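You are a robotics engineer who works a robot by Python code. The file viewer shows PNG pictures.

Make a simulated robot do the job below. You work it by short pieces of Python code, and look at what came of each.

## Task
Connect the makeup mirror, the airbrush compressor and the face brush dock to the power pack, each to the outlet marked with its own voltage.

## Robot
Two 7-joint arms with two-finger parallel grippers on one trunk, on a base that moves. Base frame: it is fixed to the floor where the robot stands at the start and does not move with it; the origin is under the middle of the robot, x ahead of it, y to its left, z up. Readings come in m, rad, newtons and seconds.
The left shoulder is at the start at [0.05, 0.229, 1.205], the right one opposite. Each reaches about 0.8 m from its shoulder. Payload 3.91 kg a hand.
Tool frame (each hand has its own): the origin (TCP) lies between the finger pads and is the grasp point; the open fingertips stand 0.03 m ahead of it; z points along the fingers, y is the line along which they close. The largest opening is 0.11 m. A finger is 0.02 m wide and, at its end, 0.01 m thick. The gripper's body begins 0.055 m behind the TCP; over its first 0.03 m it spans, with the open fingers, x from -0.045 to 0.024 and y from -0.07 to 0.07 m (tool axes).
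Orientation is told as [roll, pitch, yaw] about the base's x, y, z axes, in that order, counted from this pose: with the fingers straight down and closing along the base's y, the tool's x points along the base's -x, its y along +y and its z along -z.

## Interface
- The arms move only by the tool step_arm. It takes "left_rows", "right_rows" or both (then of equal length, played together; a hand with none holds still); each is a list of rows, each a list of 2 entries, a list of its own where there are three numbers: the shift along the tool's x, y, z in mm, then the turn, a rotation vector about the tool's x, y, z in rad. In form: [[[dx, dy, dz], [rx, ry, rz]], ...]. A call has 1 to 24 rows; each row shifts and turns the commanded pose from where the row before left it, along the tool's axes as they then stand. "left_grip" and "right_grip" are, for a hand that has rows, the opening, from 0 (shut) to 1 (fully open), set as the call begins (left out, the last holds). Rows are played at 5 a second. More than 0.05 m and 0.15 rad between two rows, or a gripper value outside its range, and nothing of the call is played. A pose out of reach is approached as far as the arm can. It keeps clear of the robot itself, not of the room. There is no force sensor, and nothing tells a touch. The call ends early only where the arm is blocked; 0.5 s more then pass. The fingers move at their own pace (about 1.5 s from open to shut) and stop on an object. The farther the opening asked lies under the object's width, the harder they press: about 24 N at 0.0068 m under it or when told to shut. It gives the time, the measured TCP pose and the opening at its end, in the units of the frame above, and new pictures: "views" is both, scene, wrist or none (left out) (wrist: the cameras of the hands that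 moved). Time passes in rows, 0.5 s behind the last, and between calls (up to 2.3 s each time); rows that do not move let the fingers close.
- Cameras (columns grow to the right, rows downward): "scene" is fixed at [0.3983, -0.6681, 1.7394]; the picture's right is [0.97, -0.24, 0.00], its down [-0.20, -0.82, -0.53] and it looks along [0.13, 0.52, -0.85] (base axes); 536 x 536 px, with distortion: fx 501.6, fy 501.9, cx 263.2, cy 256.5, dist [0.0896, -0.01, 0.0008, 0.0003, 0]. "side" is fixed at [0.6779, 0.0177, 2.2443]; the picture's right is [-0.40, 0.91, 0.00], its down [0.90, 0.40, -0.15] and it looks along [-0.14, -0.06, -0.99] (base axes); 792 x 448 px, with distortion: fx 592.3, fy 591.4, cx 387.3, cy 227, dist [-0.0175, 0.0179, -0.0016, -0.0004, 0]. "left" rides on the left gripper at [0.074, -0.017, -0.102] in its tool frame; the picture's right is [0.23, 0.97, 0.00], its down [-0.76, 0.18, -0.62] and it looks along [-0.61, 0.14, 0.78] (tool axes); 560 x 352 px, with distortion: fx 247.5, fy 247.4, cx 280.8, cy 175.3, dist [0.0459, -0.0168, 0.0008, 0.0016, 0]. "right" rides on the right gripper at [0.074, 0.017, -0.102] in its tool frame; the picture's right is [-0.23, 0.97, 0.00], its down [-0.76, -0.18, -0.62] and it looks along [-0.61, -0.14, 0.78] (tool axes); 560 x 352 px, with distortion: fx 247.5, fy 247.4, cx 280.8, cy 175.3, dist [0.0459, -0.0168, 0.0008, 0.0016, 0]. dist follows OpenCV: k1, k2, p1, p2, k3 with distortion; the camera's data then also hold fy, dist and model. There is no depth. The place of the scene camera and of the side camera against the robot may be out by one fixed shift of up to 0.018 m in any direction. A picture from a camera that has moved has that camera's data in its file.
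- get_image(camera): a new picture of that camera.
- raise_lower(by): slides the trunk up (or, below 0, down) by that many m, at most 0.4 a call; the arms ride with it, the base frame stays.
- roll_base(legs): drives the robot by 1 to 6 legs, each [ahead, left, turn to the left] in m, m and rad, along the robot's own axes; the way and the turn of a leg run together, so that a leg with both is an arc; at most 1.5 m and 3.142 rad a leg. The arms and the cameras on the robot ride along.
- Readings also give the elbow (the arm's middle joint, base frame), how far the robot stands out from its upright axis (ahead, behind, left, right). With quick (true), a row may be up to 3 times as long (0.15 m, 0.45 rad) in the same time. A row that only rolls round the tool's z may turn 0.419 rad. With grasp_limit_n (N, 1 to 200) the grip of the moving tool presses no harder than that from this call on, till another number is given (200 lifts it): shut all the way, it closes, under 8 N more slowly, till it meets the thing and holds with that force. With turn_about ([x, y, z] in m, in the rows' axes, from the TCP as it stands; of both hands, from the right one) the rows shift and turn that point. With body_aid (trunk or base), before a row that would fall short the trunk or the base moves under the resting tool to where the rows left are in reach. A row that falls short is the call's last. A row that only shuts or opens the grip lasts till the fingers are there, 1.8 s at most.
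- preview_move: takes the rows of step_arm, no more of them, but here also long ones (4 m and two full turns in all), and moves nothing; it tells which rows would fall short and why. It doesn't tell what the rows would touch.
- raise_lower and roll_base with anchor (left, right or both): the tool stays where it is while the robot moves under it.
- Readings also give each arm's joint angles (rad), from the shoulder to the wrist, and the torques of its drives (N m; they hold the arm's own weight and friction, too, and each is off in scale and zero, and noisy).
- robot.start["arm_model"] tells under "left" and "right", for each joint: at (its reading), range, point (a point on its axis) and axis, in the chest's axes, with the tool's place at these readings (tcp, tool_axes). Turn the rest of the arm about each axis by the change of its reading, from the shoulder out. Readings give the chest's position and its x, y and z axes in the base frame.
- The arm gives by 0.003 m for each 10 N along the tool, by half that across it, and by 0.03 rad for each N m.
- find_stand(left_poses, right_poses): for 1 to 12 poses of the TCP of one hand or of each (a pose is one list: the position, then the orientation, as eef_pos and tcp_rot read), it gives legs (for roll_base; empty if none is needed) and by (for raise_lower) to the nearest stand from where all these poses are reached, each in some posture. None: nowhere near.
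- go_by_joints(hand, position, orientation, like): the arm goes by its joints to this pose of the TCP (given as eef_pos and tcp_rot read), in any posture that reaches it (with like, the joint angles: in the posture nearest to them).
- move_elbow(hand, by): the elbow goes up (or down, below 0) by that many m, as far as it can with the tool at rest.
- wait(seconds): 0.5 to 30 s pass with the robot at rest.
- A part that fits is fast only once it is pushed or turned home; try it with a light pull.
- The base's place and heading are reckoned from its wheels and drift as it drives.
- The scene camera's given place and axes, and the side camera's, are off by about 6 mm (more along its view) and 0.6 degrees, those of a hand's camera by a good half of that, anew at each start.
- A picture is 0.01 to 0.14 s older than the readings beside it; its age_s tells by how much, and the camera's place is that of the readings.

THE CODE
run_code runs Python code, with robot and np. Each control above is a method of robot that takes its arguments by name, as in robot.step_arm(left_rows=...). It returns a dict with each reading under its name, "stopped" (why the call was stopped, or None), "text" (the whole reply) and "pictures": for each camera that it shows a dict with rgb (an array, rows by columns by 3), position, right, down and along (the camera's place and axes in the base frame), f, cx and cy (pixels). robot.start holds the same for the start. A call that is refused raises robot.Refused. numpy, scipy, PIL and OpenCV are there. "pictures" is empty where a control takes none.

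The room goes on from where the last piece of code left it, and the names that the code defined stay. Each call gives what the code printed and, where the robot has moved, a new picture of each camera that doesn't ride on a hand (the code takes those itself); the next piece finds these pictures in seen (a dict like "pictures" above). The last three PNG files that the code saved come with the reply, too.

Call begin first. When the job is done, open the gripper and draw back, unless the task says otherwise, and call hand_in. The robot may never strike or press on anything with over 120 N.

Request:
begin()

```text
The code runs in /workdir/runs/start0.
time_s: 0.0
left_eef_pos: [0.3965, 0.1301, 1.159]
left_tcp_rot: [0.001, 0.0, 0.002]
left_opening: 0.1099
left_joint angles: [1.911, 0.672, -1.508, 1.904, -1.225, 1.737, -1.871]
left_joint torques: [12.4, -1.19, 6.28, -1.33, 0.07, 0.1, 0.05]
left_elbow: [0.2876, 0.4061, 1.2916]
right_eef_pos: [0.3793, -0.1729, 1.1505]
right_tcp_rot: [0.001, 0.001, 0.0]
right_opening: 0.11
right_joint angles: [1.545, 0.754, -1.072, 2.016, -1.368, 2.011, -1.84]
right_joint torques: [10.99, 0.29, 5.1, -1.02, 0.14, 0.07, -0.04]
right_elbow: [0.2878, -0.4271, 1.2064]
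trunk travel left (down, up): [-0.425, 0.078]
robot x, y, heading: [-0.003, -0.002, -0.003]
stands out: [0.441, 0.295, 0.466, 0.498]
chest position: [-0.0001, -0.0007, 1.2055]
chest axes: [[1.0, 0.0, 0.0], [0.0, 1.0, 0.0], [0.0, 0.0, 1.0]]
at 0 s; pictures: scene, side
```

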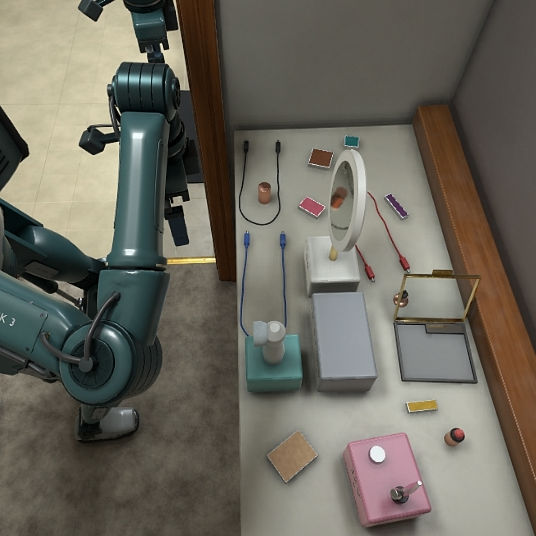

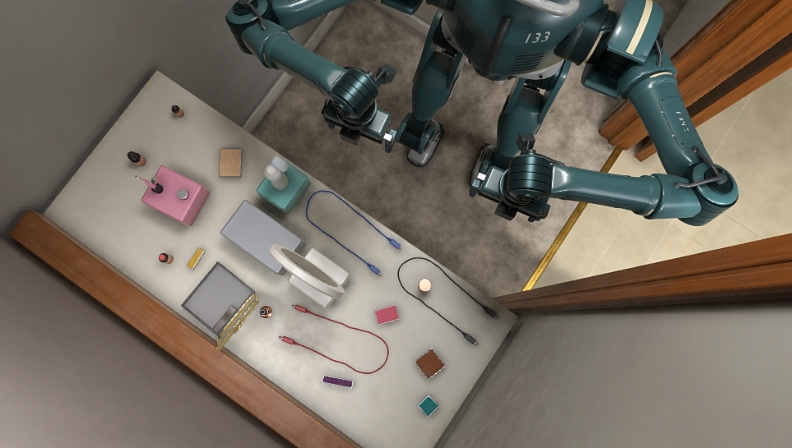

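```python
from PIL import Image
import cv2, os
print(robot.start.keys())
print(robot.start['arm_model'])
print(seen.keys() if 'seen' in globals() else None)
P={}
for c in ['scene','side','left','right']:
    r=robot.get_image(camera=c)
    print(r.keys())
    p=r['pictures'][c]
    P[c]=p
    print({k:v for k,v in p.items() if k!='rgb'})
def save(name,rgb,s=1,box=None):
    if box is not None:
        rgb=rgb[box[1]:box[3],box[0]:box[2]]
    im=cv2.resize(np.ascontiguousarray(rgb),None,fx=s,fy=s,interpolation=cv2.INTER_CUBIC)
    Image.fromarray(im).save(name)
save('l.png',P['left']['rgb'],2)
save('r.png',P['right']['rgb'],2)
save('s.png',P['scene']['rgb'],3,(200,100,536,536))
```

```text
dict_keys(['stopped', 'text', 'time_s', 'left_eef_pos', 'left_tcp_rot', 'left_opening', 'left_joint angles', 'left_joint torques', 'left_elbow', 'right_eef_pos', 'right_tcp_rot', 'right_opening', 'right_joint angles', 'right_joint torques', 'right_elbow', 'trunk travel left (down, up)', 'robot x, y, heading', 'stands out', 'chest position', 'chest axes', 'pictures', 'arm_model'])
{'left': {'at': [1.91079, 0.67213, -1.50866, 1.90346, -1.22609, 1.73695, -1.87169], 'range': [[-1.15192, 2.96706], [-0.40143, 2.56563], [-2.56563, 2.56563], [0.03491, 2.51327], [-2.86234, 2.86234], [-2.00713, 2.00713], [-3.00197, 3.00197]], 'point': [[0.05, 0.1646, 0.0], [0.05, 0.229, 0.0], [0.1186, 0.2869, 0.0243], [0.29, 0.4064, 0.0862], [0.3358, 0.3227, 0.1088], [0.3956, 0.1306, 0.1427], [0.3956, 0.1306, 0.0877]], 'axis': [[0.0, -1.0, 0.0], [-0.3334, 0.0, 0.9428], [-0.7377, -0.6226, -0.2609], [0.3693, -0.0486, -0.928], [-0.2932, 0.9415, -0.166], [0.9548, 0.2974, 0.0002], [-0.0004, 0.0005, 1.0]], 'slides': [False, False, False, False, False, False, False], 'tcp': [0.3957, 0.1305, -0.0473], 'tool_axes': [[-1.0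, -0.0011, -0.0004], [-0.0011, 1.0, -0.0005], [0.0004, -0.0005, -1.0]]}, 'right': {'at': [1.54479, 0.75468, -1.07163, 2.01586, -1.36834, 2.00992, -1.83975], 'range': [[-1.15192, 2.96706], [-0.40143, 2.56563], [-2.56563, 2.56563], [0.03491, 2.51327], [-2.86234, 2.86234], [-2.00713, 2.00713], [-3.00197, 3.00197]], 'point': [[0.05, -0.1646, 0.0], [0.05, -0.229, 0.0], [0.1177, -0.2927, -0.0018], [0.288, -0.4286, 0.0034], [0.3295, -0.3517, 0.0479], [0.3786, -0.1738, 0.1348], [0.3786, -0.1737, 0.0798]], 'axis': [[0.0, -1.0, 0.0], [-0.026, 0.0, -0.9997], [0.7282, -0.6851, -0.0189], [-0.305, -0.3487, 0.8862], [0.2404, 0.8722, 0.426], [-0.964, 0.2658, -0.0002], [0.0004, 0.0007, -1.0]], 'slides': [False, False, False, False, False, False, False], 'tcp': [0.3787, -0.1736, -0.0552], 'tool_axes': [[-1.0, 0.0001, -0.0004], [0.0001, 1.0, 0.0007], [0.0004, 0.0007, -1.0]]}}
dict_keys(['scene', 'side'])
dict_keys(['stopped', 'text', 'taken', 'pictures'])
{'position': array([ 0.3983, -0.6681,  1.7394]), 'right': array([ 0.9703, -0.2421,  0.    ]), 'down': array([-0.2048, -0.8208, -0.5333]), 'along': array([ 0.1291,  0.5175, -0.8459]), 'f': 501.6, 'cx': 263.2, 'cy': 256.5, 'fy': 501.9, 'dist': array([ 0.0896, -0.01  ,  0.0008,  0.0003,  0.    ]), 'model': 'radial', 'age_s': 0.051}
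dict_keys(['stopped', 'text', 'taken', 'pictures'])
{'position': array([0.6779, 0.0177, 2.2443]), 'right': array([-0.4036,  0.9149,  0.    ]), 'down': array([ 0.9048,  0.3992, -0.148 ]), 'along': array([-0.1354, -0.0597, -0.989 ]), 'f': 592.3, 'cx': 387.3, 'cy': 227.0, 'fy': 591.4, 'dist': array([-0.0175,  0.0179, -0.0016, -0.0004,  0.    ]), 'model': 'radial', 'age_s': 0.02}
dict_keys(['stopped', 'text', 'taken', 'pictures'])
{'position': array([0.3213, 0.1136, 1.2576]), 'right': array([-2.281e-01,  9.737e-01, -6.000e-04]), 'down': array([0.7611, 0.1787, 0.6235]), 'along': array([ 0.6072,  0.1418, -0.7818]), 'f': 247.5, 'cx': 280.8, 'cy': 175.3, 'fy': 247.4, 'dist': array([ 0.0459, -0.0168,  0.0008,  0.0016,  0.    ]), 'model': 'radial', 'age_s': 0.027}
dict_keys(['stopped', 'text', 'taken', 'pictures'])
{'position': array([ 0.305 , -0.1566,  1.251 ]), 'right': array([0.2265, 0.974 , 0.001 ]), 'down': array([ 0.7615, -0.1777,  0.6233]), 'along': array([ 0.6073, -0.1404, -0.782 ]), 'f': 247.5, 'cx': 280.8, 'cy': 175.3, 'fy': 247.4, 'dist': array([ 0.0459, -0.0168,  0.0008,  0.0016,  0.    ]), 'model': 'radial', 'age_s': 0.047}
at 0 s; pictures: l.png, r.png, s.png
```

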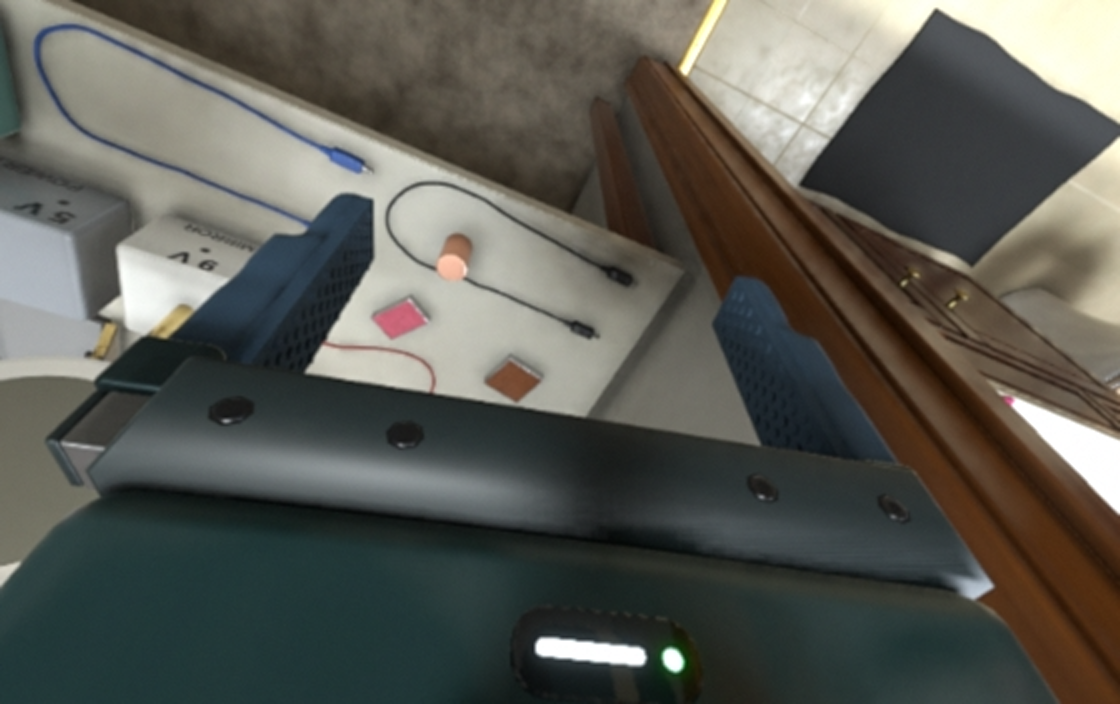

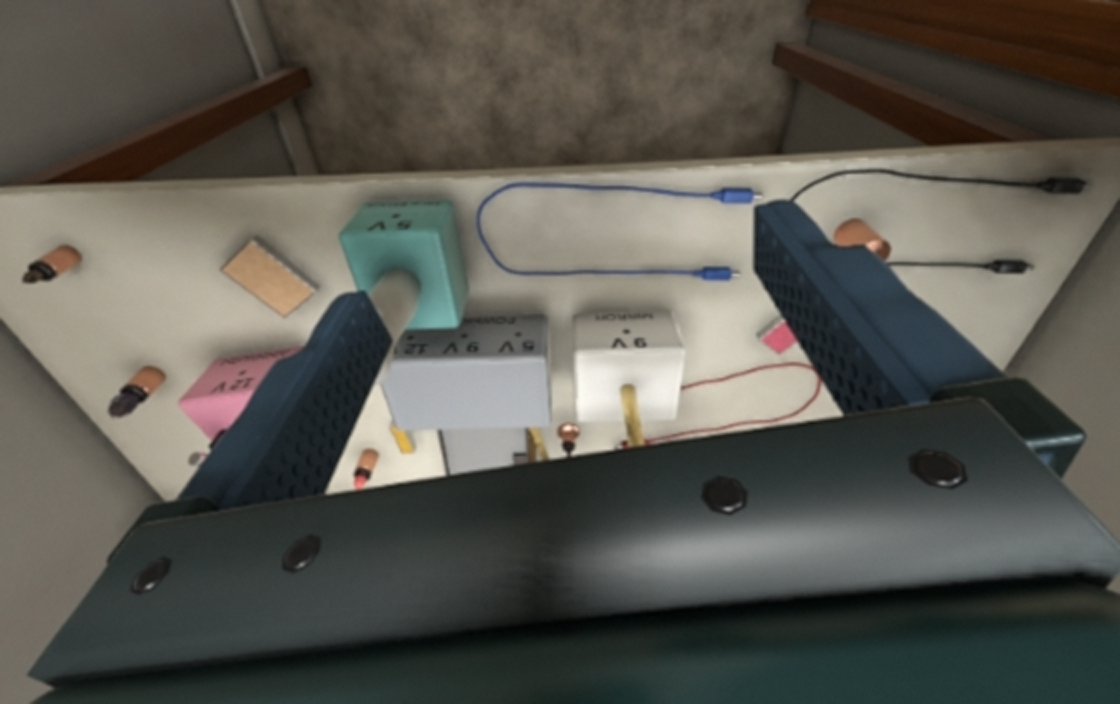

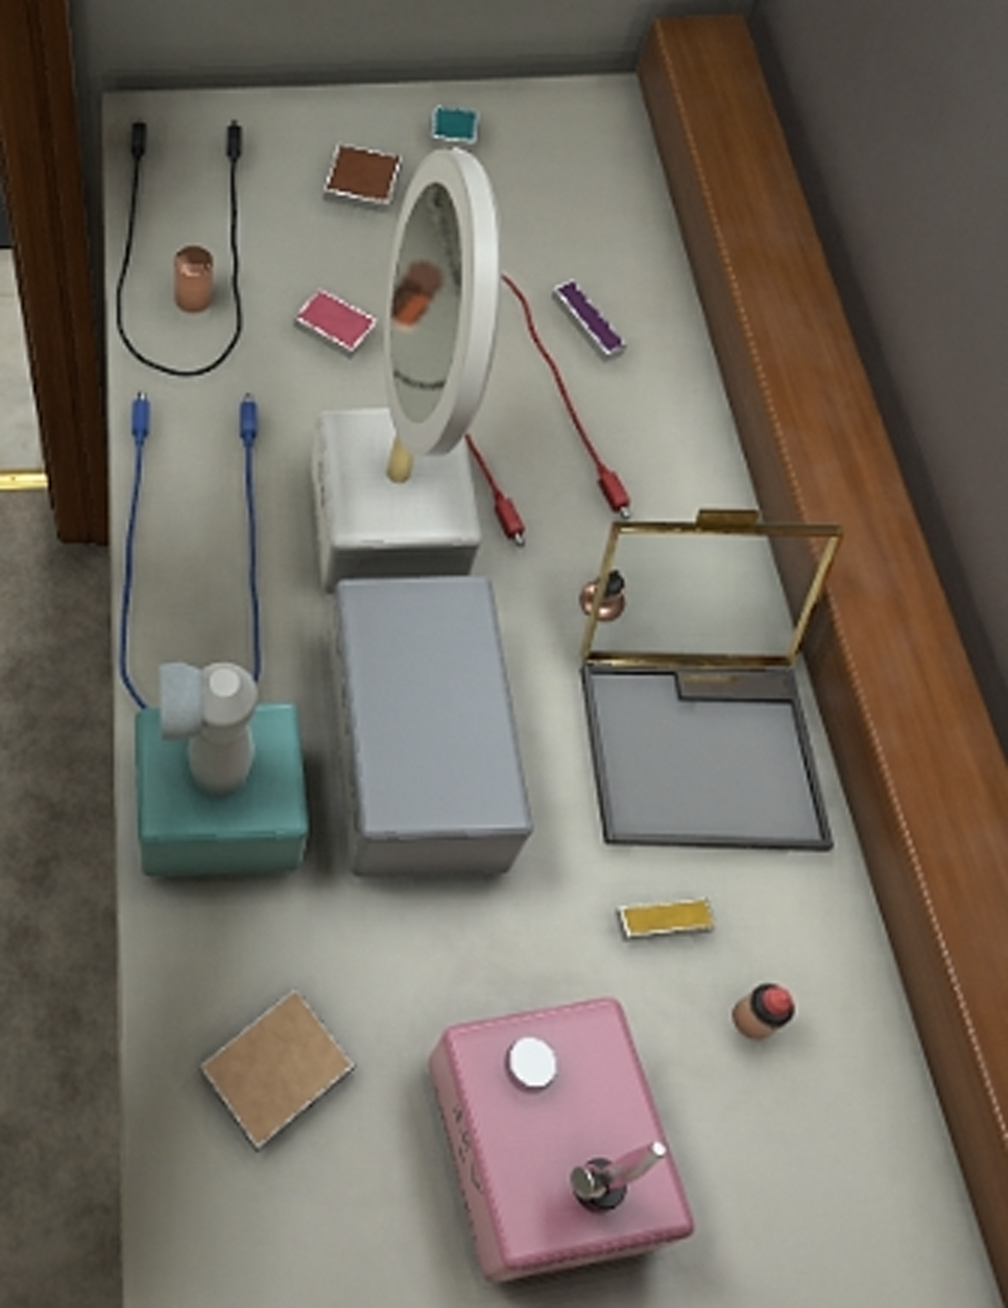

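```python
from scipy.spatial.transform import Rotation as Rot
np.set_printoptions(precision=4,suppress=True,linewidth=160)
def Kof(p): return np.array([[p['f'],0,p['cx']],[0,p['fy'],p['cy']],[0,0,1.]])
def Rof(p): return np.array([p['right'],p['down'],p['along']])
def ray(p,uv):
    x=cv2.undistortPoints(np.array([[uv]],float),Kof(p),np.array(p['dist'],float))[0,0]
    d=Rof(p).T@np.array([x[0],x[1],1.]); return np.array(p['position'],float),d/np.linalg.norm(d)
def proj(p,X):
    X=np.atleast_2d(np.array(X,float))
    Xc=(X-np.array(p['position']))@Rof(p).T
    uv,_=cv2.projectPoints(Xc,np.zeros(3),np.zeros(3),Kof(p),np.array(p['dist'],float))
    return uv[:,0]
def onz(p,uv,z):
    o,d=ray(p,uv); return o+d*(z-o[2])/d[2]
def tri(obs):
    A=np.zeros((3,3));b=np.zeros(3)
    for p,uv in obs:
        o,d=ray(p,uv);M=np.eye(3)-np.outer(d,d);A+=M;b+=M@o
    X=np.linalg.solve(A,b)
    return X,[np.round(proj(p,X)[0]-uv,1) for p,uv in obs]
def grid(name,rgb,s,box,step=10):
    x0,y0,x1,y1=box
    im=cv2.resize(np.ascontiguousarray(rgb[y0:y1,x0:x1]),None,fx=s,fy=s,interpolation=cv2.INTER_CUBIC)
    for x in range((x0//step+1)*step,x1,step):
        X=int((x-x0+.5)*s); cv2.line(im,(X,0),(X,8),(255,255,0),1); 
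        if x%(2*step)==0: cv2.putText(im,str(x),(X-12,20),0,.4,(255,255,0),1)
    for y in range((y0//step+1)*step,y1,step):
        Y=int((y-y0+.5)*s); cv2.line(im,(0,Y),(8,Y),(255,255,0),1)
        if y%(2*step)==0: cv2.putText(im,str(y),(10,Y+4),0,.4,(255,255,0),1)
    Image.fromarray(im).save(name)
def up(u,v,s,x0=0,y0=0): return np.array([(u+.5)/s-.5+x0,(v+.5)/s-.5+y0])
S=lambda u,v: (P['scene'],up(u,v,3,200,100))
Rr=lambda u,v: (P['right'],up(u,v,2))
L=lambda u,v: (P['left'],up(u,v,2))
D=lambda u,v: (P['side'],np.array([u,v],float))
print('blue near',tri([S(141,416),Rr(737,196),L(347,160),D(394,243)]))
print('blue far',tri([S(248,419),Rr(716,273),D(375,270)]))
print('black near',tri([S(139,138),Rr(1064,185),L(619,275),D(489,312)]))
print('black far',tri([S(234,141),Rr(1009,266),L(581,329),D(470,339)]))
print('red1',tri([S(509,518),D(301,309)]))
print('red2',tri([S(613,490),D(288,340)]))
grid('d.png',P['side']['rgb'],3,(100,90,540,448),10)
grid('r.png',P['right']['rgb'],5,(80,80,360,240),10)
```

```text
blue near (array([ 0.5115, -0.0394,  0.8021]), [array([-2.2,  0.7]), array([-0.2, -0.3]), array([0.8, 3. ]), array([-0.6,  0.3])])
blue far (array([ 0.5925, -0.0571,  0.7972]), [array([-1.3,  0. ]), array([ 1.2, -0.3]), array([-1.6,  0.7])])
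black near (array([0.5716, 0.2381, 0.8006]), [array([-2.9,  1.6]), array([-3.1,  0.9]), array([1.9, 4.1]), array([-0.5, -0.2])])
black far (array([0.6507, 0.2189, 0.7978]), [array([-2.7,  1.3]), array([-2.5, -0. ]), array([2.5, 3.7]), array([-1.6, -0.1])])
red1 (array([ 0.7528, -0.1825,  0.7928]), [array([-2.3, -0.4]), array([-1.6,  1.3])])
red2 (array([ 0.8327, -0.1797,  0.7958]), [array([-2.4, -0.4]), array([-1.7,  1.3])])
at 0 s; pictures: d.png, r.png
```

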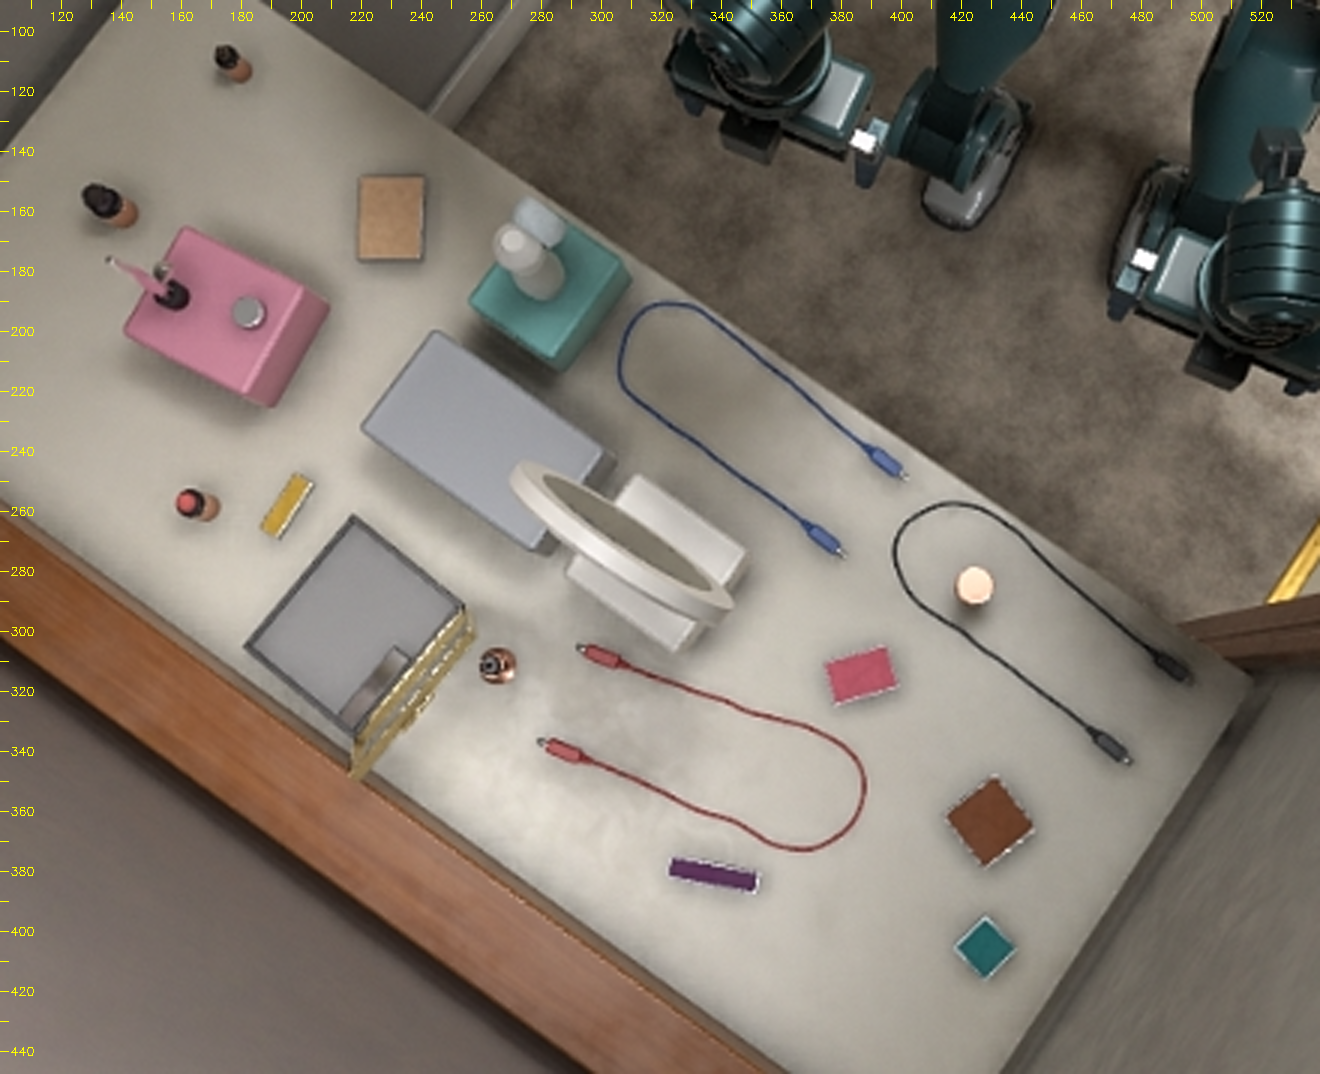

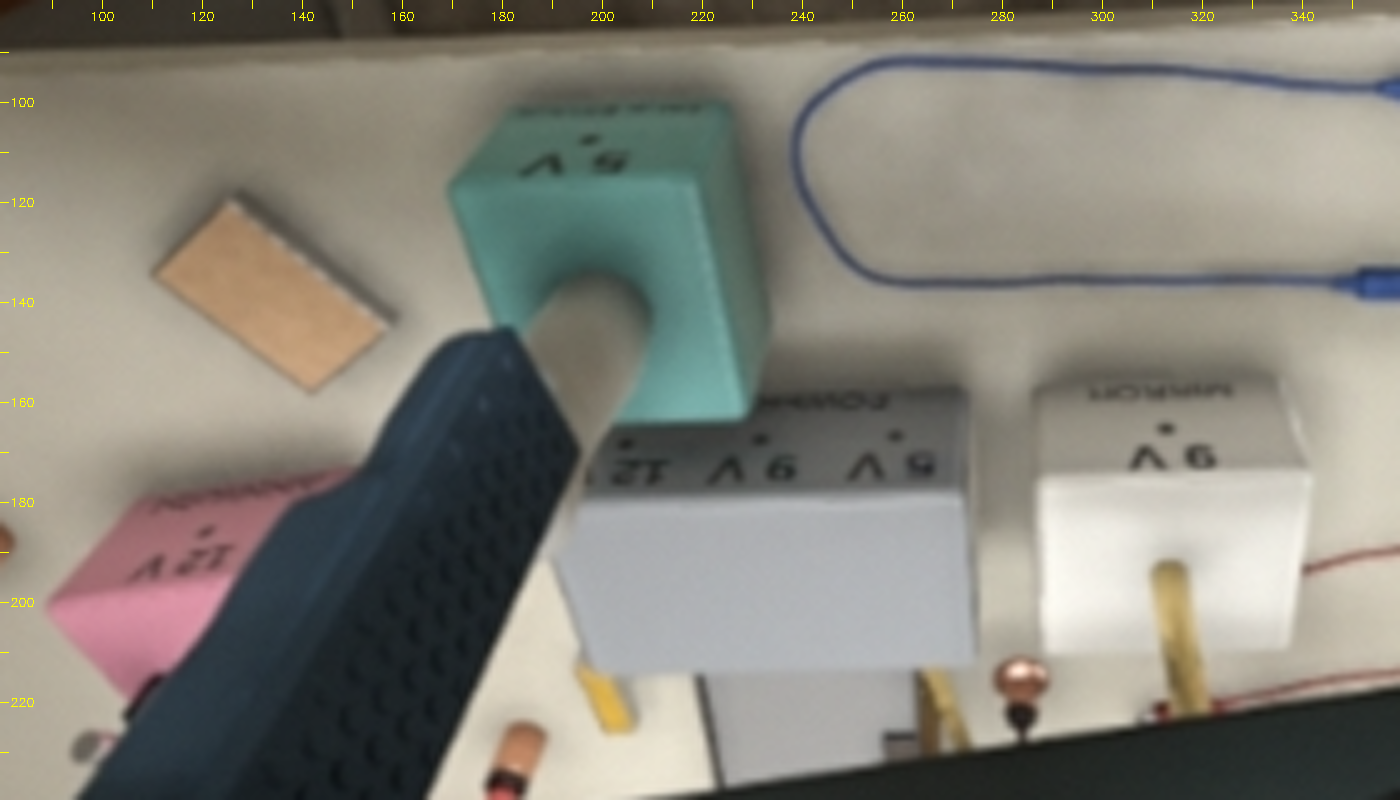

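```python
D3=lambda u,v:(P['side'],up(u,v,3,100,90))
R5=lambda u,v:(P['right'],up(u,v,5,80,80))
pts={
'pack FR top':[S(362,838),D3(436,331)],
'pack BR top':[S(532,833),D3(361,428),R5(592,672)],
'pack FL top':[S(338,580),D3(604,450),R5(970,492)],
'pack BL top':[S(491,577),D3(531,549),R5(975,662)],
'dock FR top':[S(140,838),R5(449,188)],
'dock BR top':[S(309,834),D3(469,301)],
'dock FL top':[S(137,709),R5(694,177),D3(620,268)],
'dock BL top':[S(297,704),R5(746,419),D3(552,361)],
'mir FR top':[S(332,545),R5(1038,478),D3(636,476)],
'mir FL top':[S(321,411),R5(1311,472),D3(741,548)],
'mir BR top':[S(479,540),R5(1043,655),D3(566,570)],
'comp FL top':[S(443,1030),D3(312,293)],
'comp FR top':[S(506,1272),D3(185,227),R5(47,603)],
'comp BL top':[S(619,997),D3(250,399)],
'comp BR top':[S(695,1232),D3(123,330)],
'brush top':[S(225,682),D3(512,243)],
'airbrush top':[S(657,1150),D3(109,260)],
'rose cyl top':[S(194,260),D3(975,585),L(452,265)],
'mirror top':[S(455,152),D3(605,555)],
}
G={}
for k,o in pts.items():
    X,e=tri(o);G[k]=X;print(k,X,e)
def ortho(p,z,x0,x1,y0,y1,res=0.001,name='o.png'):
    xs=np.arange(x1,x0,-res);ys=np.arange(y1,y0,-res)
    XX,YY=np.meshgrid(xs,ys,indexing='ij')
    uv=proj(p,np.c_[XX.ravel(),YY.ravel(),np.full(XX.size,z)]).reshape(*XX.shape,2).astype(np.float32)
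    im=cv2.remap(p['rgb'],uv[...,0],uv[...,1],cv2.INTER_CUBIC)
    for x in np.arange(np.ceil(x0*10)/10,x1,.1):
        r=int((x1-x)/res);cv2.line(im,(0,r),(im.shape[1],r),(255,255,0),1);cv2.putText(im,'%.1f'%x,(2,r-3),0,.5,(255,255,0),1)
    for y in np.arange(np.ceil(y0*10)/10,y1,.1):
        c=int((y1-y)/res);cv2.line(im,(c,0),(c,im.shape[0]),(255,255,0),1);cv2.putText(im,'%.1f'%y,(c+2,14),0,.5,(255,255,0),1)
    Image.fromarray(im).save(name)
ortho(P['side'],0.79,0.0,1.05,-0.9,0.6)
```

```text
pack FR top [ 0.5674 -0.4038  0.8573] [array([-1.2, -0.2]), array([-0.7,  0.6])]
pack BR top [ 0.6625 -0.4255  0.8711] [array([-1.8, -1.9]), array([-3.1, -0.1]), array([ 1.2, -1.2])]
pack FL top [ 0.6017 -0.2398  0.8714] [array([-1.2, -0.8]), array([-1.4,  0.7]), array([-0. , -0.6])]
pack BL top [ 0.6964 -0.2606  0.8717] [array([-2.5, -1. ]), array([-2.5,  1.1]), array([ 0.3, -0.6])]
dock FR top [ 0.4403 -0.3766  0.8688] [array([ 0. , -0.1]), array([-0. , -0.1])]
dock BR top [ 0.5362 -0.3921  0.8537] [array([-2.3, -0.4]), array([-1.3,  1.1])]
dock FL top [ 0.4581 -0.2942  0.8615] [array([ 0.6, -0. ]), array([ 3. , -0.3]), array([-1.3, -1.6])]
dock BL top [ 0.553  -0.3129  0.8633] [array([-1.3, -1.1]), array([ 1.8, -1.1]), array([-2.8, -0.1])]
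mir FR top [ 0.6082 -0.211   0.8631] [array([-0.7, -0.3]), array([ 1.3, -0.5]), array([-1.6, -0. ])]
mir FL top [ 0.6281 -0.1087  0.8677] [array([-1.9,  0.2]), array([-0.3,  0.6]), array([-0.5,  1.2])]
mir BR top [ 0.7002 -0.2304  0.869 ] [array([-2.2, -1.5]), array([ 0.4, -1. ]), array([-2.8,  1. ])]
comp FL top [ 0.5797 -0.5141  0.843 ] [array([-2.1, -0.5]), array([-1.2,  0.9])]
comp FR top [ 0.5716 -0.629   0.8668] [array([-0.4, -4.4]), array([-3.3, -1.3]), array([ 1.2, -2.1])]
comp BL top [ 0.679  -0.5202  0.8488] [array([-3.4, -0.9]), array([-2. ,  1.2])]
comp BR top [ 0.6695 -0.6366  0.853 ] [array([-3.3, -1.1]), array([-1.8,  1. ])]
brush top [ 0.4967 -0.3424  0.9858] [array([-1.2, -0.2]), array([-0.6,  0.7])]
airbrush top [ 0.6276 -0.608   0.9833] [array([-2.8, -0.8]), array([-1.5,  0.8])]
rose cyl top [0.5776 0.0673 0.8365] [array([-2.9,  1.8]), array([-1.1,  0.2]), array([1.5, 3.8])]
mirror top [ 0.6715 -0.1553  1.1576] [array([1.6, 0.1]), array([ 1.1, -0.9])]
at 0 s; pictures: o.png
```

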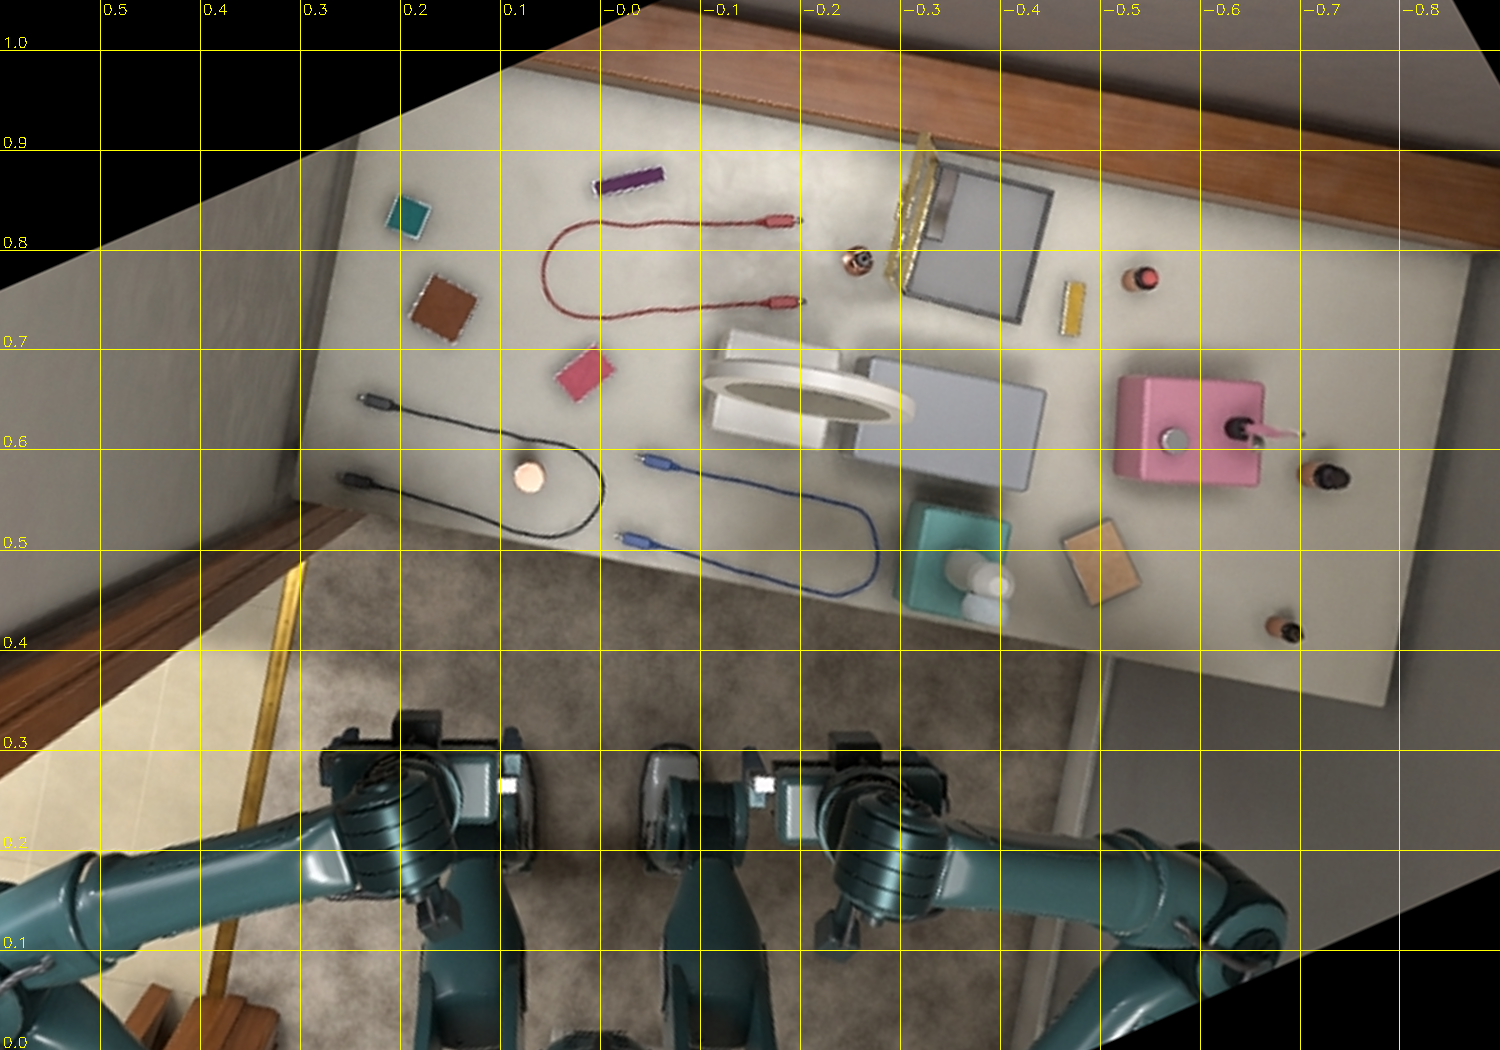

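```python
R0=np.diag([-1.,1,-1])
def RR(r): return Rot.from_euler('xyz',r).as_matrix()@R0
def rpy(R): return Rot.from_matrix(R@R0.T).as_euler('xyz')
TH=np.radians(-10.75)
Tn=Rot.from_euler('z',TH).as_matrix()
def W(n,u,z): return Tn@np.array([n,u,z],float)      # table frame -> base
def T(X): return np.array(X,float)@Tn                  # base -> table frame
def ori(yaw=0,tilt=0,roll=0): # degrees, yaw in the table frame
    return RR([np.radians(roll),-np.radians(tilt),TH+np.radians(yaw)])
st=dict(robot.start)
def upd(r):
    for k,v in r.items():
        if k not in('pictures',): st[k]=v
    return r
def pose(h): return np.array(st[h+'_eef_pos'],float),RR(st[h+'_tcp_rot'])
def mkrows(p0,Ra,p1,Rb,v=0.03,w=0.12,n=None):
    rv=Rot.from_matrix(Ra.T@Rb).as_rotvec()
    if n is None: n=max(1,int(np.ceil(max(np.linalg.norm(p1-p0)/v,np.linalg.norm(rv)/w))))
    rows=[];R=Ra.copy();dR=Rot.from_rotvec(rv/n).as_matrix()
    for i in range(n):
        rows.append([[float(x) for x in R.T@(p1-p0)/n*1000],[float(x) for x in rv/n]]);R=R@dR
    return rows
def pathrows(h,wps,v=0.03,w=0.12,start=None):
    p,R=pose(h) if start is None else start;rows=[]
    for q,Q in wps:
        Q=R if Q is None else Q
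        rows+=mkrows(p,R,np.array(q,float),Q,v,w);p,R=np.array(q,float),Q
    return rows
def show(h):
    p,R=pose(h);e=np.degrees(rpy(R));print(h,'T',T(p),'yaw %.1f tilt %.1f roll %.1f'%(e[2]-np.degrees(TH),-e[1],e[0]),'open',st[h+'_opening'],'elbowT',T(st[h+'_elbow']),'q',np.round(st[h+'_joint angles'],2),'chest z',st['chest position'][2],'t',st['time_s'])
def go(h,wps,grip=None,v=0.03,w=0.12,quiet=False,**kw):
    rows=pathrows(h,wps,v,w)
    for i in range(0,len(rows),24):
        a={h+'_rows':rows[i:i+24]};a.update(kw)
        if grip is not None:a[h+'_grip']=grip
        r=upd(robot.step_arm(**a))
        if r['stopped']:
            print('STOPPED',r['stopped']);show(h);return False
    if not quiet: show(h)
    return True
def prev(h,wps):
    rows=pathrows(h,wps,v=.1,w=.3)
    r=robot.preview_move(**{h+'_rows':rows});print(r['text']);return r
def pic(c): return robot.get_image(camera=c)['pictures'][c]
for k,X in G.items(): print(k,T(X))
r=prev('right',[(W(0.43,-0.15,0.98),ori(0,25))]);print(r)
```

```text
pack FR top [ 0.6328 -0.2909  0.8573]
pack BR top [ 0.7303 -0.2944  0.8711]
pack FL top [ 0.6358 -0.1234  0.8714]
pack BL top [ 0.7328 -0.1262  0.8717]
dock FR top [ 0.5028 -0.2879  0.8688]
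dock BR top [ 0.6    -0.2852  0.8537]
dock FL top [ 0.5049 -0.2036  0.8615]
dock BL top [ 0.6017 -0.2042  0.8633]
mir FR top [ 0.6369 -0.0938  0.8631]
mir FL top [0.6374 0.0104 0.8677]
mir BR top [ 0.7308 -0.0958  0.869 ]
comp FL top [ 0.6655 -0.397   0.843 ]
comp FR top [ 0.6789 -0.5114  0.8668]
comp BL top [ 0.7641 -0.3844  0.8488]
comp BR top [ 0.7765 -0.5005  0.853 ]
brush top [ 0.5519 -0.2438  0.9858]
airbrush top [ 0.73   -0.4803  0.9833]
rose cyl top [0.5549 0.1738 0.8365]
mirror top [ 0.6887 -0.0274  1.1576]
every row is in reach
{'stopped': None, 'text': 'every row is in reach', 'every row is in reach': '', 'pictures': {}}
at 0 s; pictures: scene, side
```

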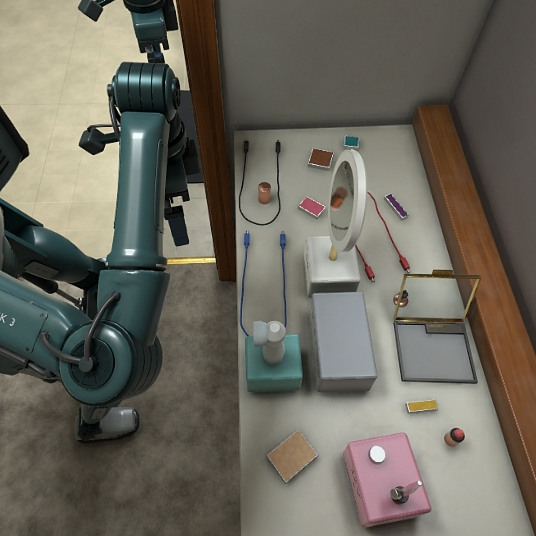

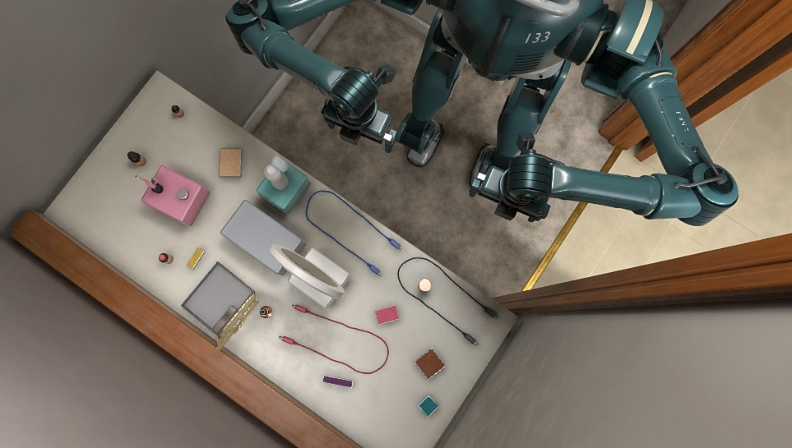

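```python
go('right',[(W(0.42,-0.10,1.0),ori(0,25)),(W(0.48,-0.10,0.92),ori(0,25))])
V=[]
def snap(c,name=None,s=2.5,rot=True):
    p=pic(c);p['tcp']=pose(c) if c in('left','right') else None;p['cam']=c;V.append(p)
    if name: save(name,p['rgb'],s)
    print('view',len(V)-1)
    return p
snap('right','a.png')
```

```text
right T [ 0.4768 -0.102   0.9204] yaw 0.0 tilt 25.0 roll 0.1 open 0.11 elbowT [ 0.3377 -0.3933  1.1416] q [ 1.26  0.85 -1.62  2.07 -2.33  1.38 -1.63] chest z 1.2108 t 2.5
view 0
at 3 s; pictures: scene, side, a.png
```

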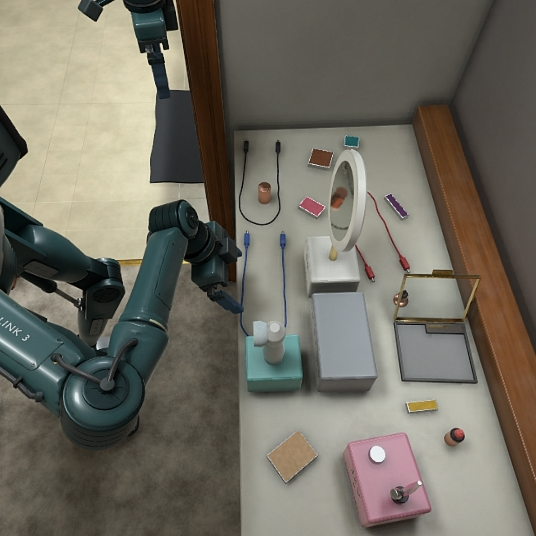

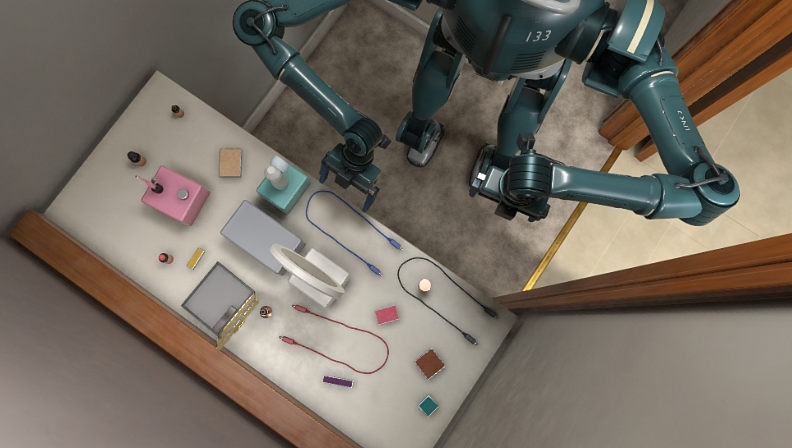

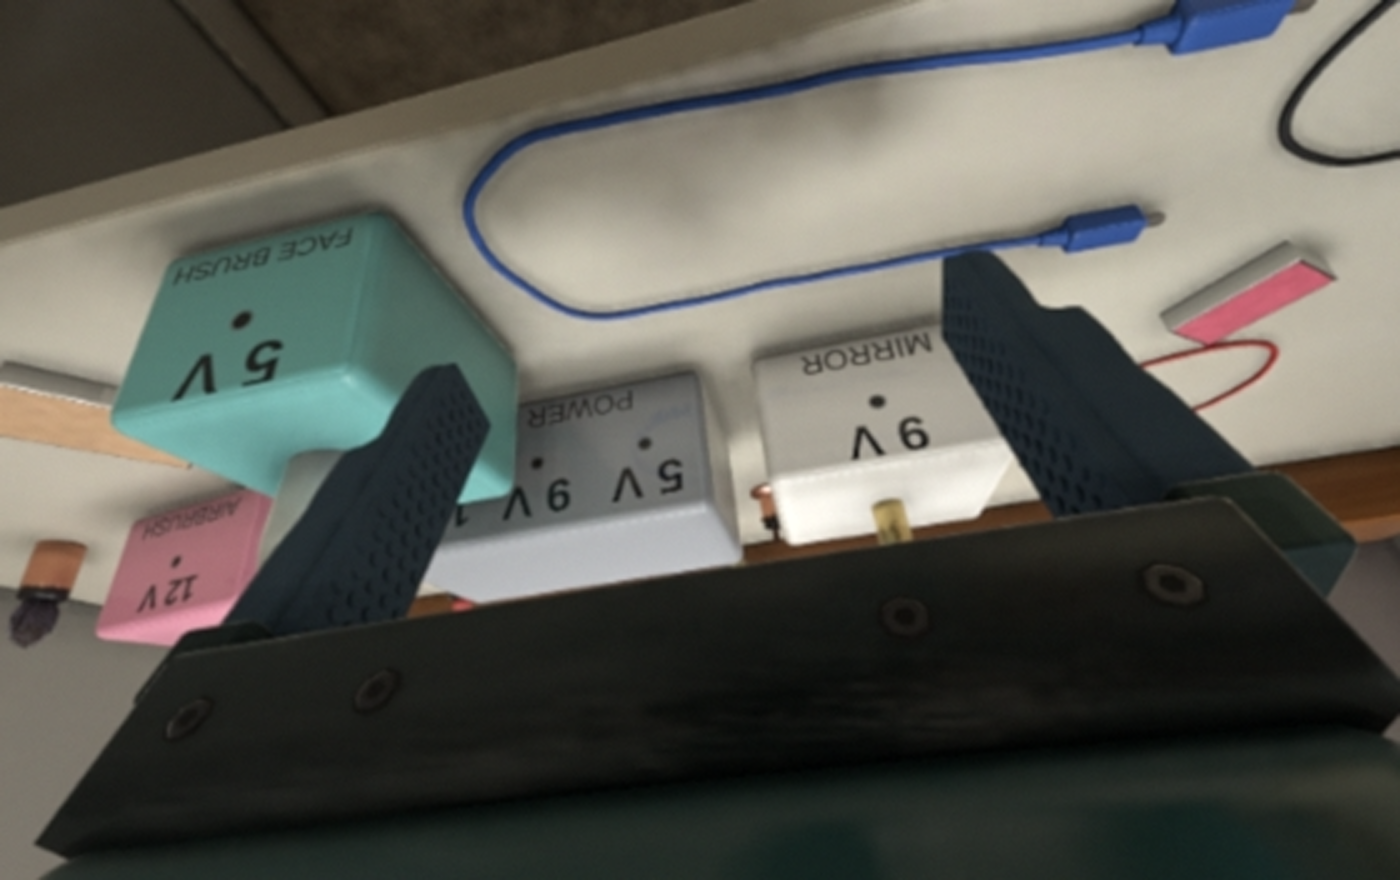

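```python
upd(robot.wait(seconds=1.0));show('right')
snap('right')
def settle(h,t=0.6):
    upd(robot.wait(seconds=t));show(h)
go('right',[(W(0.53,-0.07,0.88),ori(0,30))]);settle('right')
snap('right','a.png')
go('right',[(W(0.52,0.0,0.88),ori(-15,20))]);settle('right')
snap('right','b.png')
go('right',[(W(0.52,0.02,0.87),ori(0,0))]);settle('right')
snap('right','c.png')
```

```text
right T [ 0.478  -0.1011  0.9213] yaw 0.0 tilt 25.0 roll 0.1 open 0.11 elbowT [ 0.341  -0.3947  1.1425] q [ 1.26  0.85 -1.62  2.07 -2.33  1.38 -1.63] chest z 1.2108 t 3.5
view 1
right T [ 0.5296 -0.0716  0.8778] yaw 0.2 tilt 29.7 roll -0.3 open 0.11 elbowT [ 0.3575 -0.3521  1.1187] q [ 1.2   0.69 -1.65  1.81 -2.46  1.27 -1.64] chest z 1.2108 t 4.6
right T [ 0.5295 -0.0716  0.878 ] yaw 0.2 tilt 29.9 roll -0.3 open 0.11 elbowT [ 0.3575 -0.3521  1.1187] q [ 1.2   0.69 -1.65  1.81 -2.47  1.27 -1.64] chest z 1.2108 t 5.2
view 2
right T [0.5198 0.0034 0.8796] yaw -15.1 tilt 20.3 roll 0.3 open 0.11 elbowT [ 0.3801 -0.2683  1.1083] q [ 1.2   0.41 -1.56  1.57 -2.27  1.46 -1.46] chest z 1.2108 t 6.3
right T [0.5198 0.0037 0.8797] yaw -14.9 tilt 20.3 roll 0.1 open 0.11 elbowT [ 0.3801 -0.2683  1.1083] q [ 1.2   0.41 -1.56  1.57 -2.27  1.46 -1.46] chest z 1.2108 t 6.9
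view 3
right T [0.5205 0.0198 0.8684] yaw -0.1 tilt -0.3 roll 0.5 open 0.11 elbowT [ 0.3824 -0.2484  1.1032] q [ 1.2   0.33 -1.48  1.29 -1.89  1.44 -2.  ] chest z 1.2108 t 8.0
right T [0.5203 0.0193 0.8683] yaw -0.1 tilt -0.2 roll 0.6 open 0.11 elbowT [ 0.3824 -0.2484  1.1032] q [ 1.2   0.34 -1.48  1.29 -1.89  1.43 -1.99] chest z 1.2108 t 8.6
view 4
at 9 s; pictures: scene, side, a.png, b.png, c.png
```

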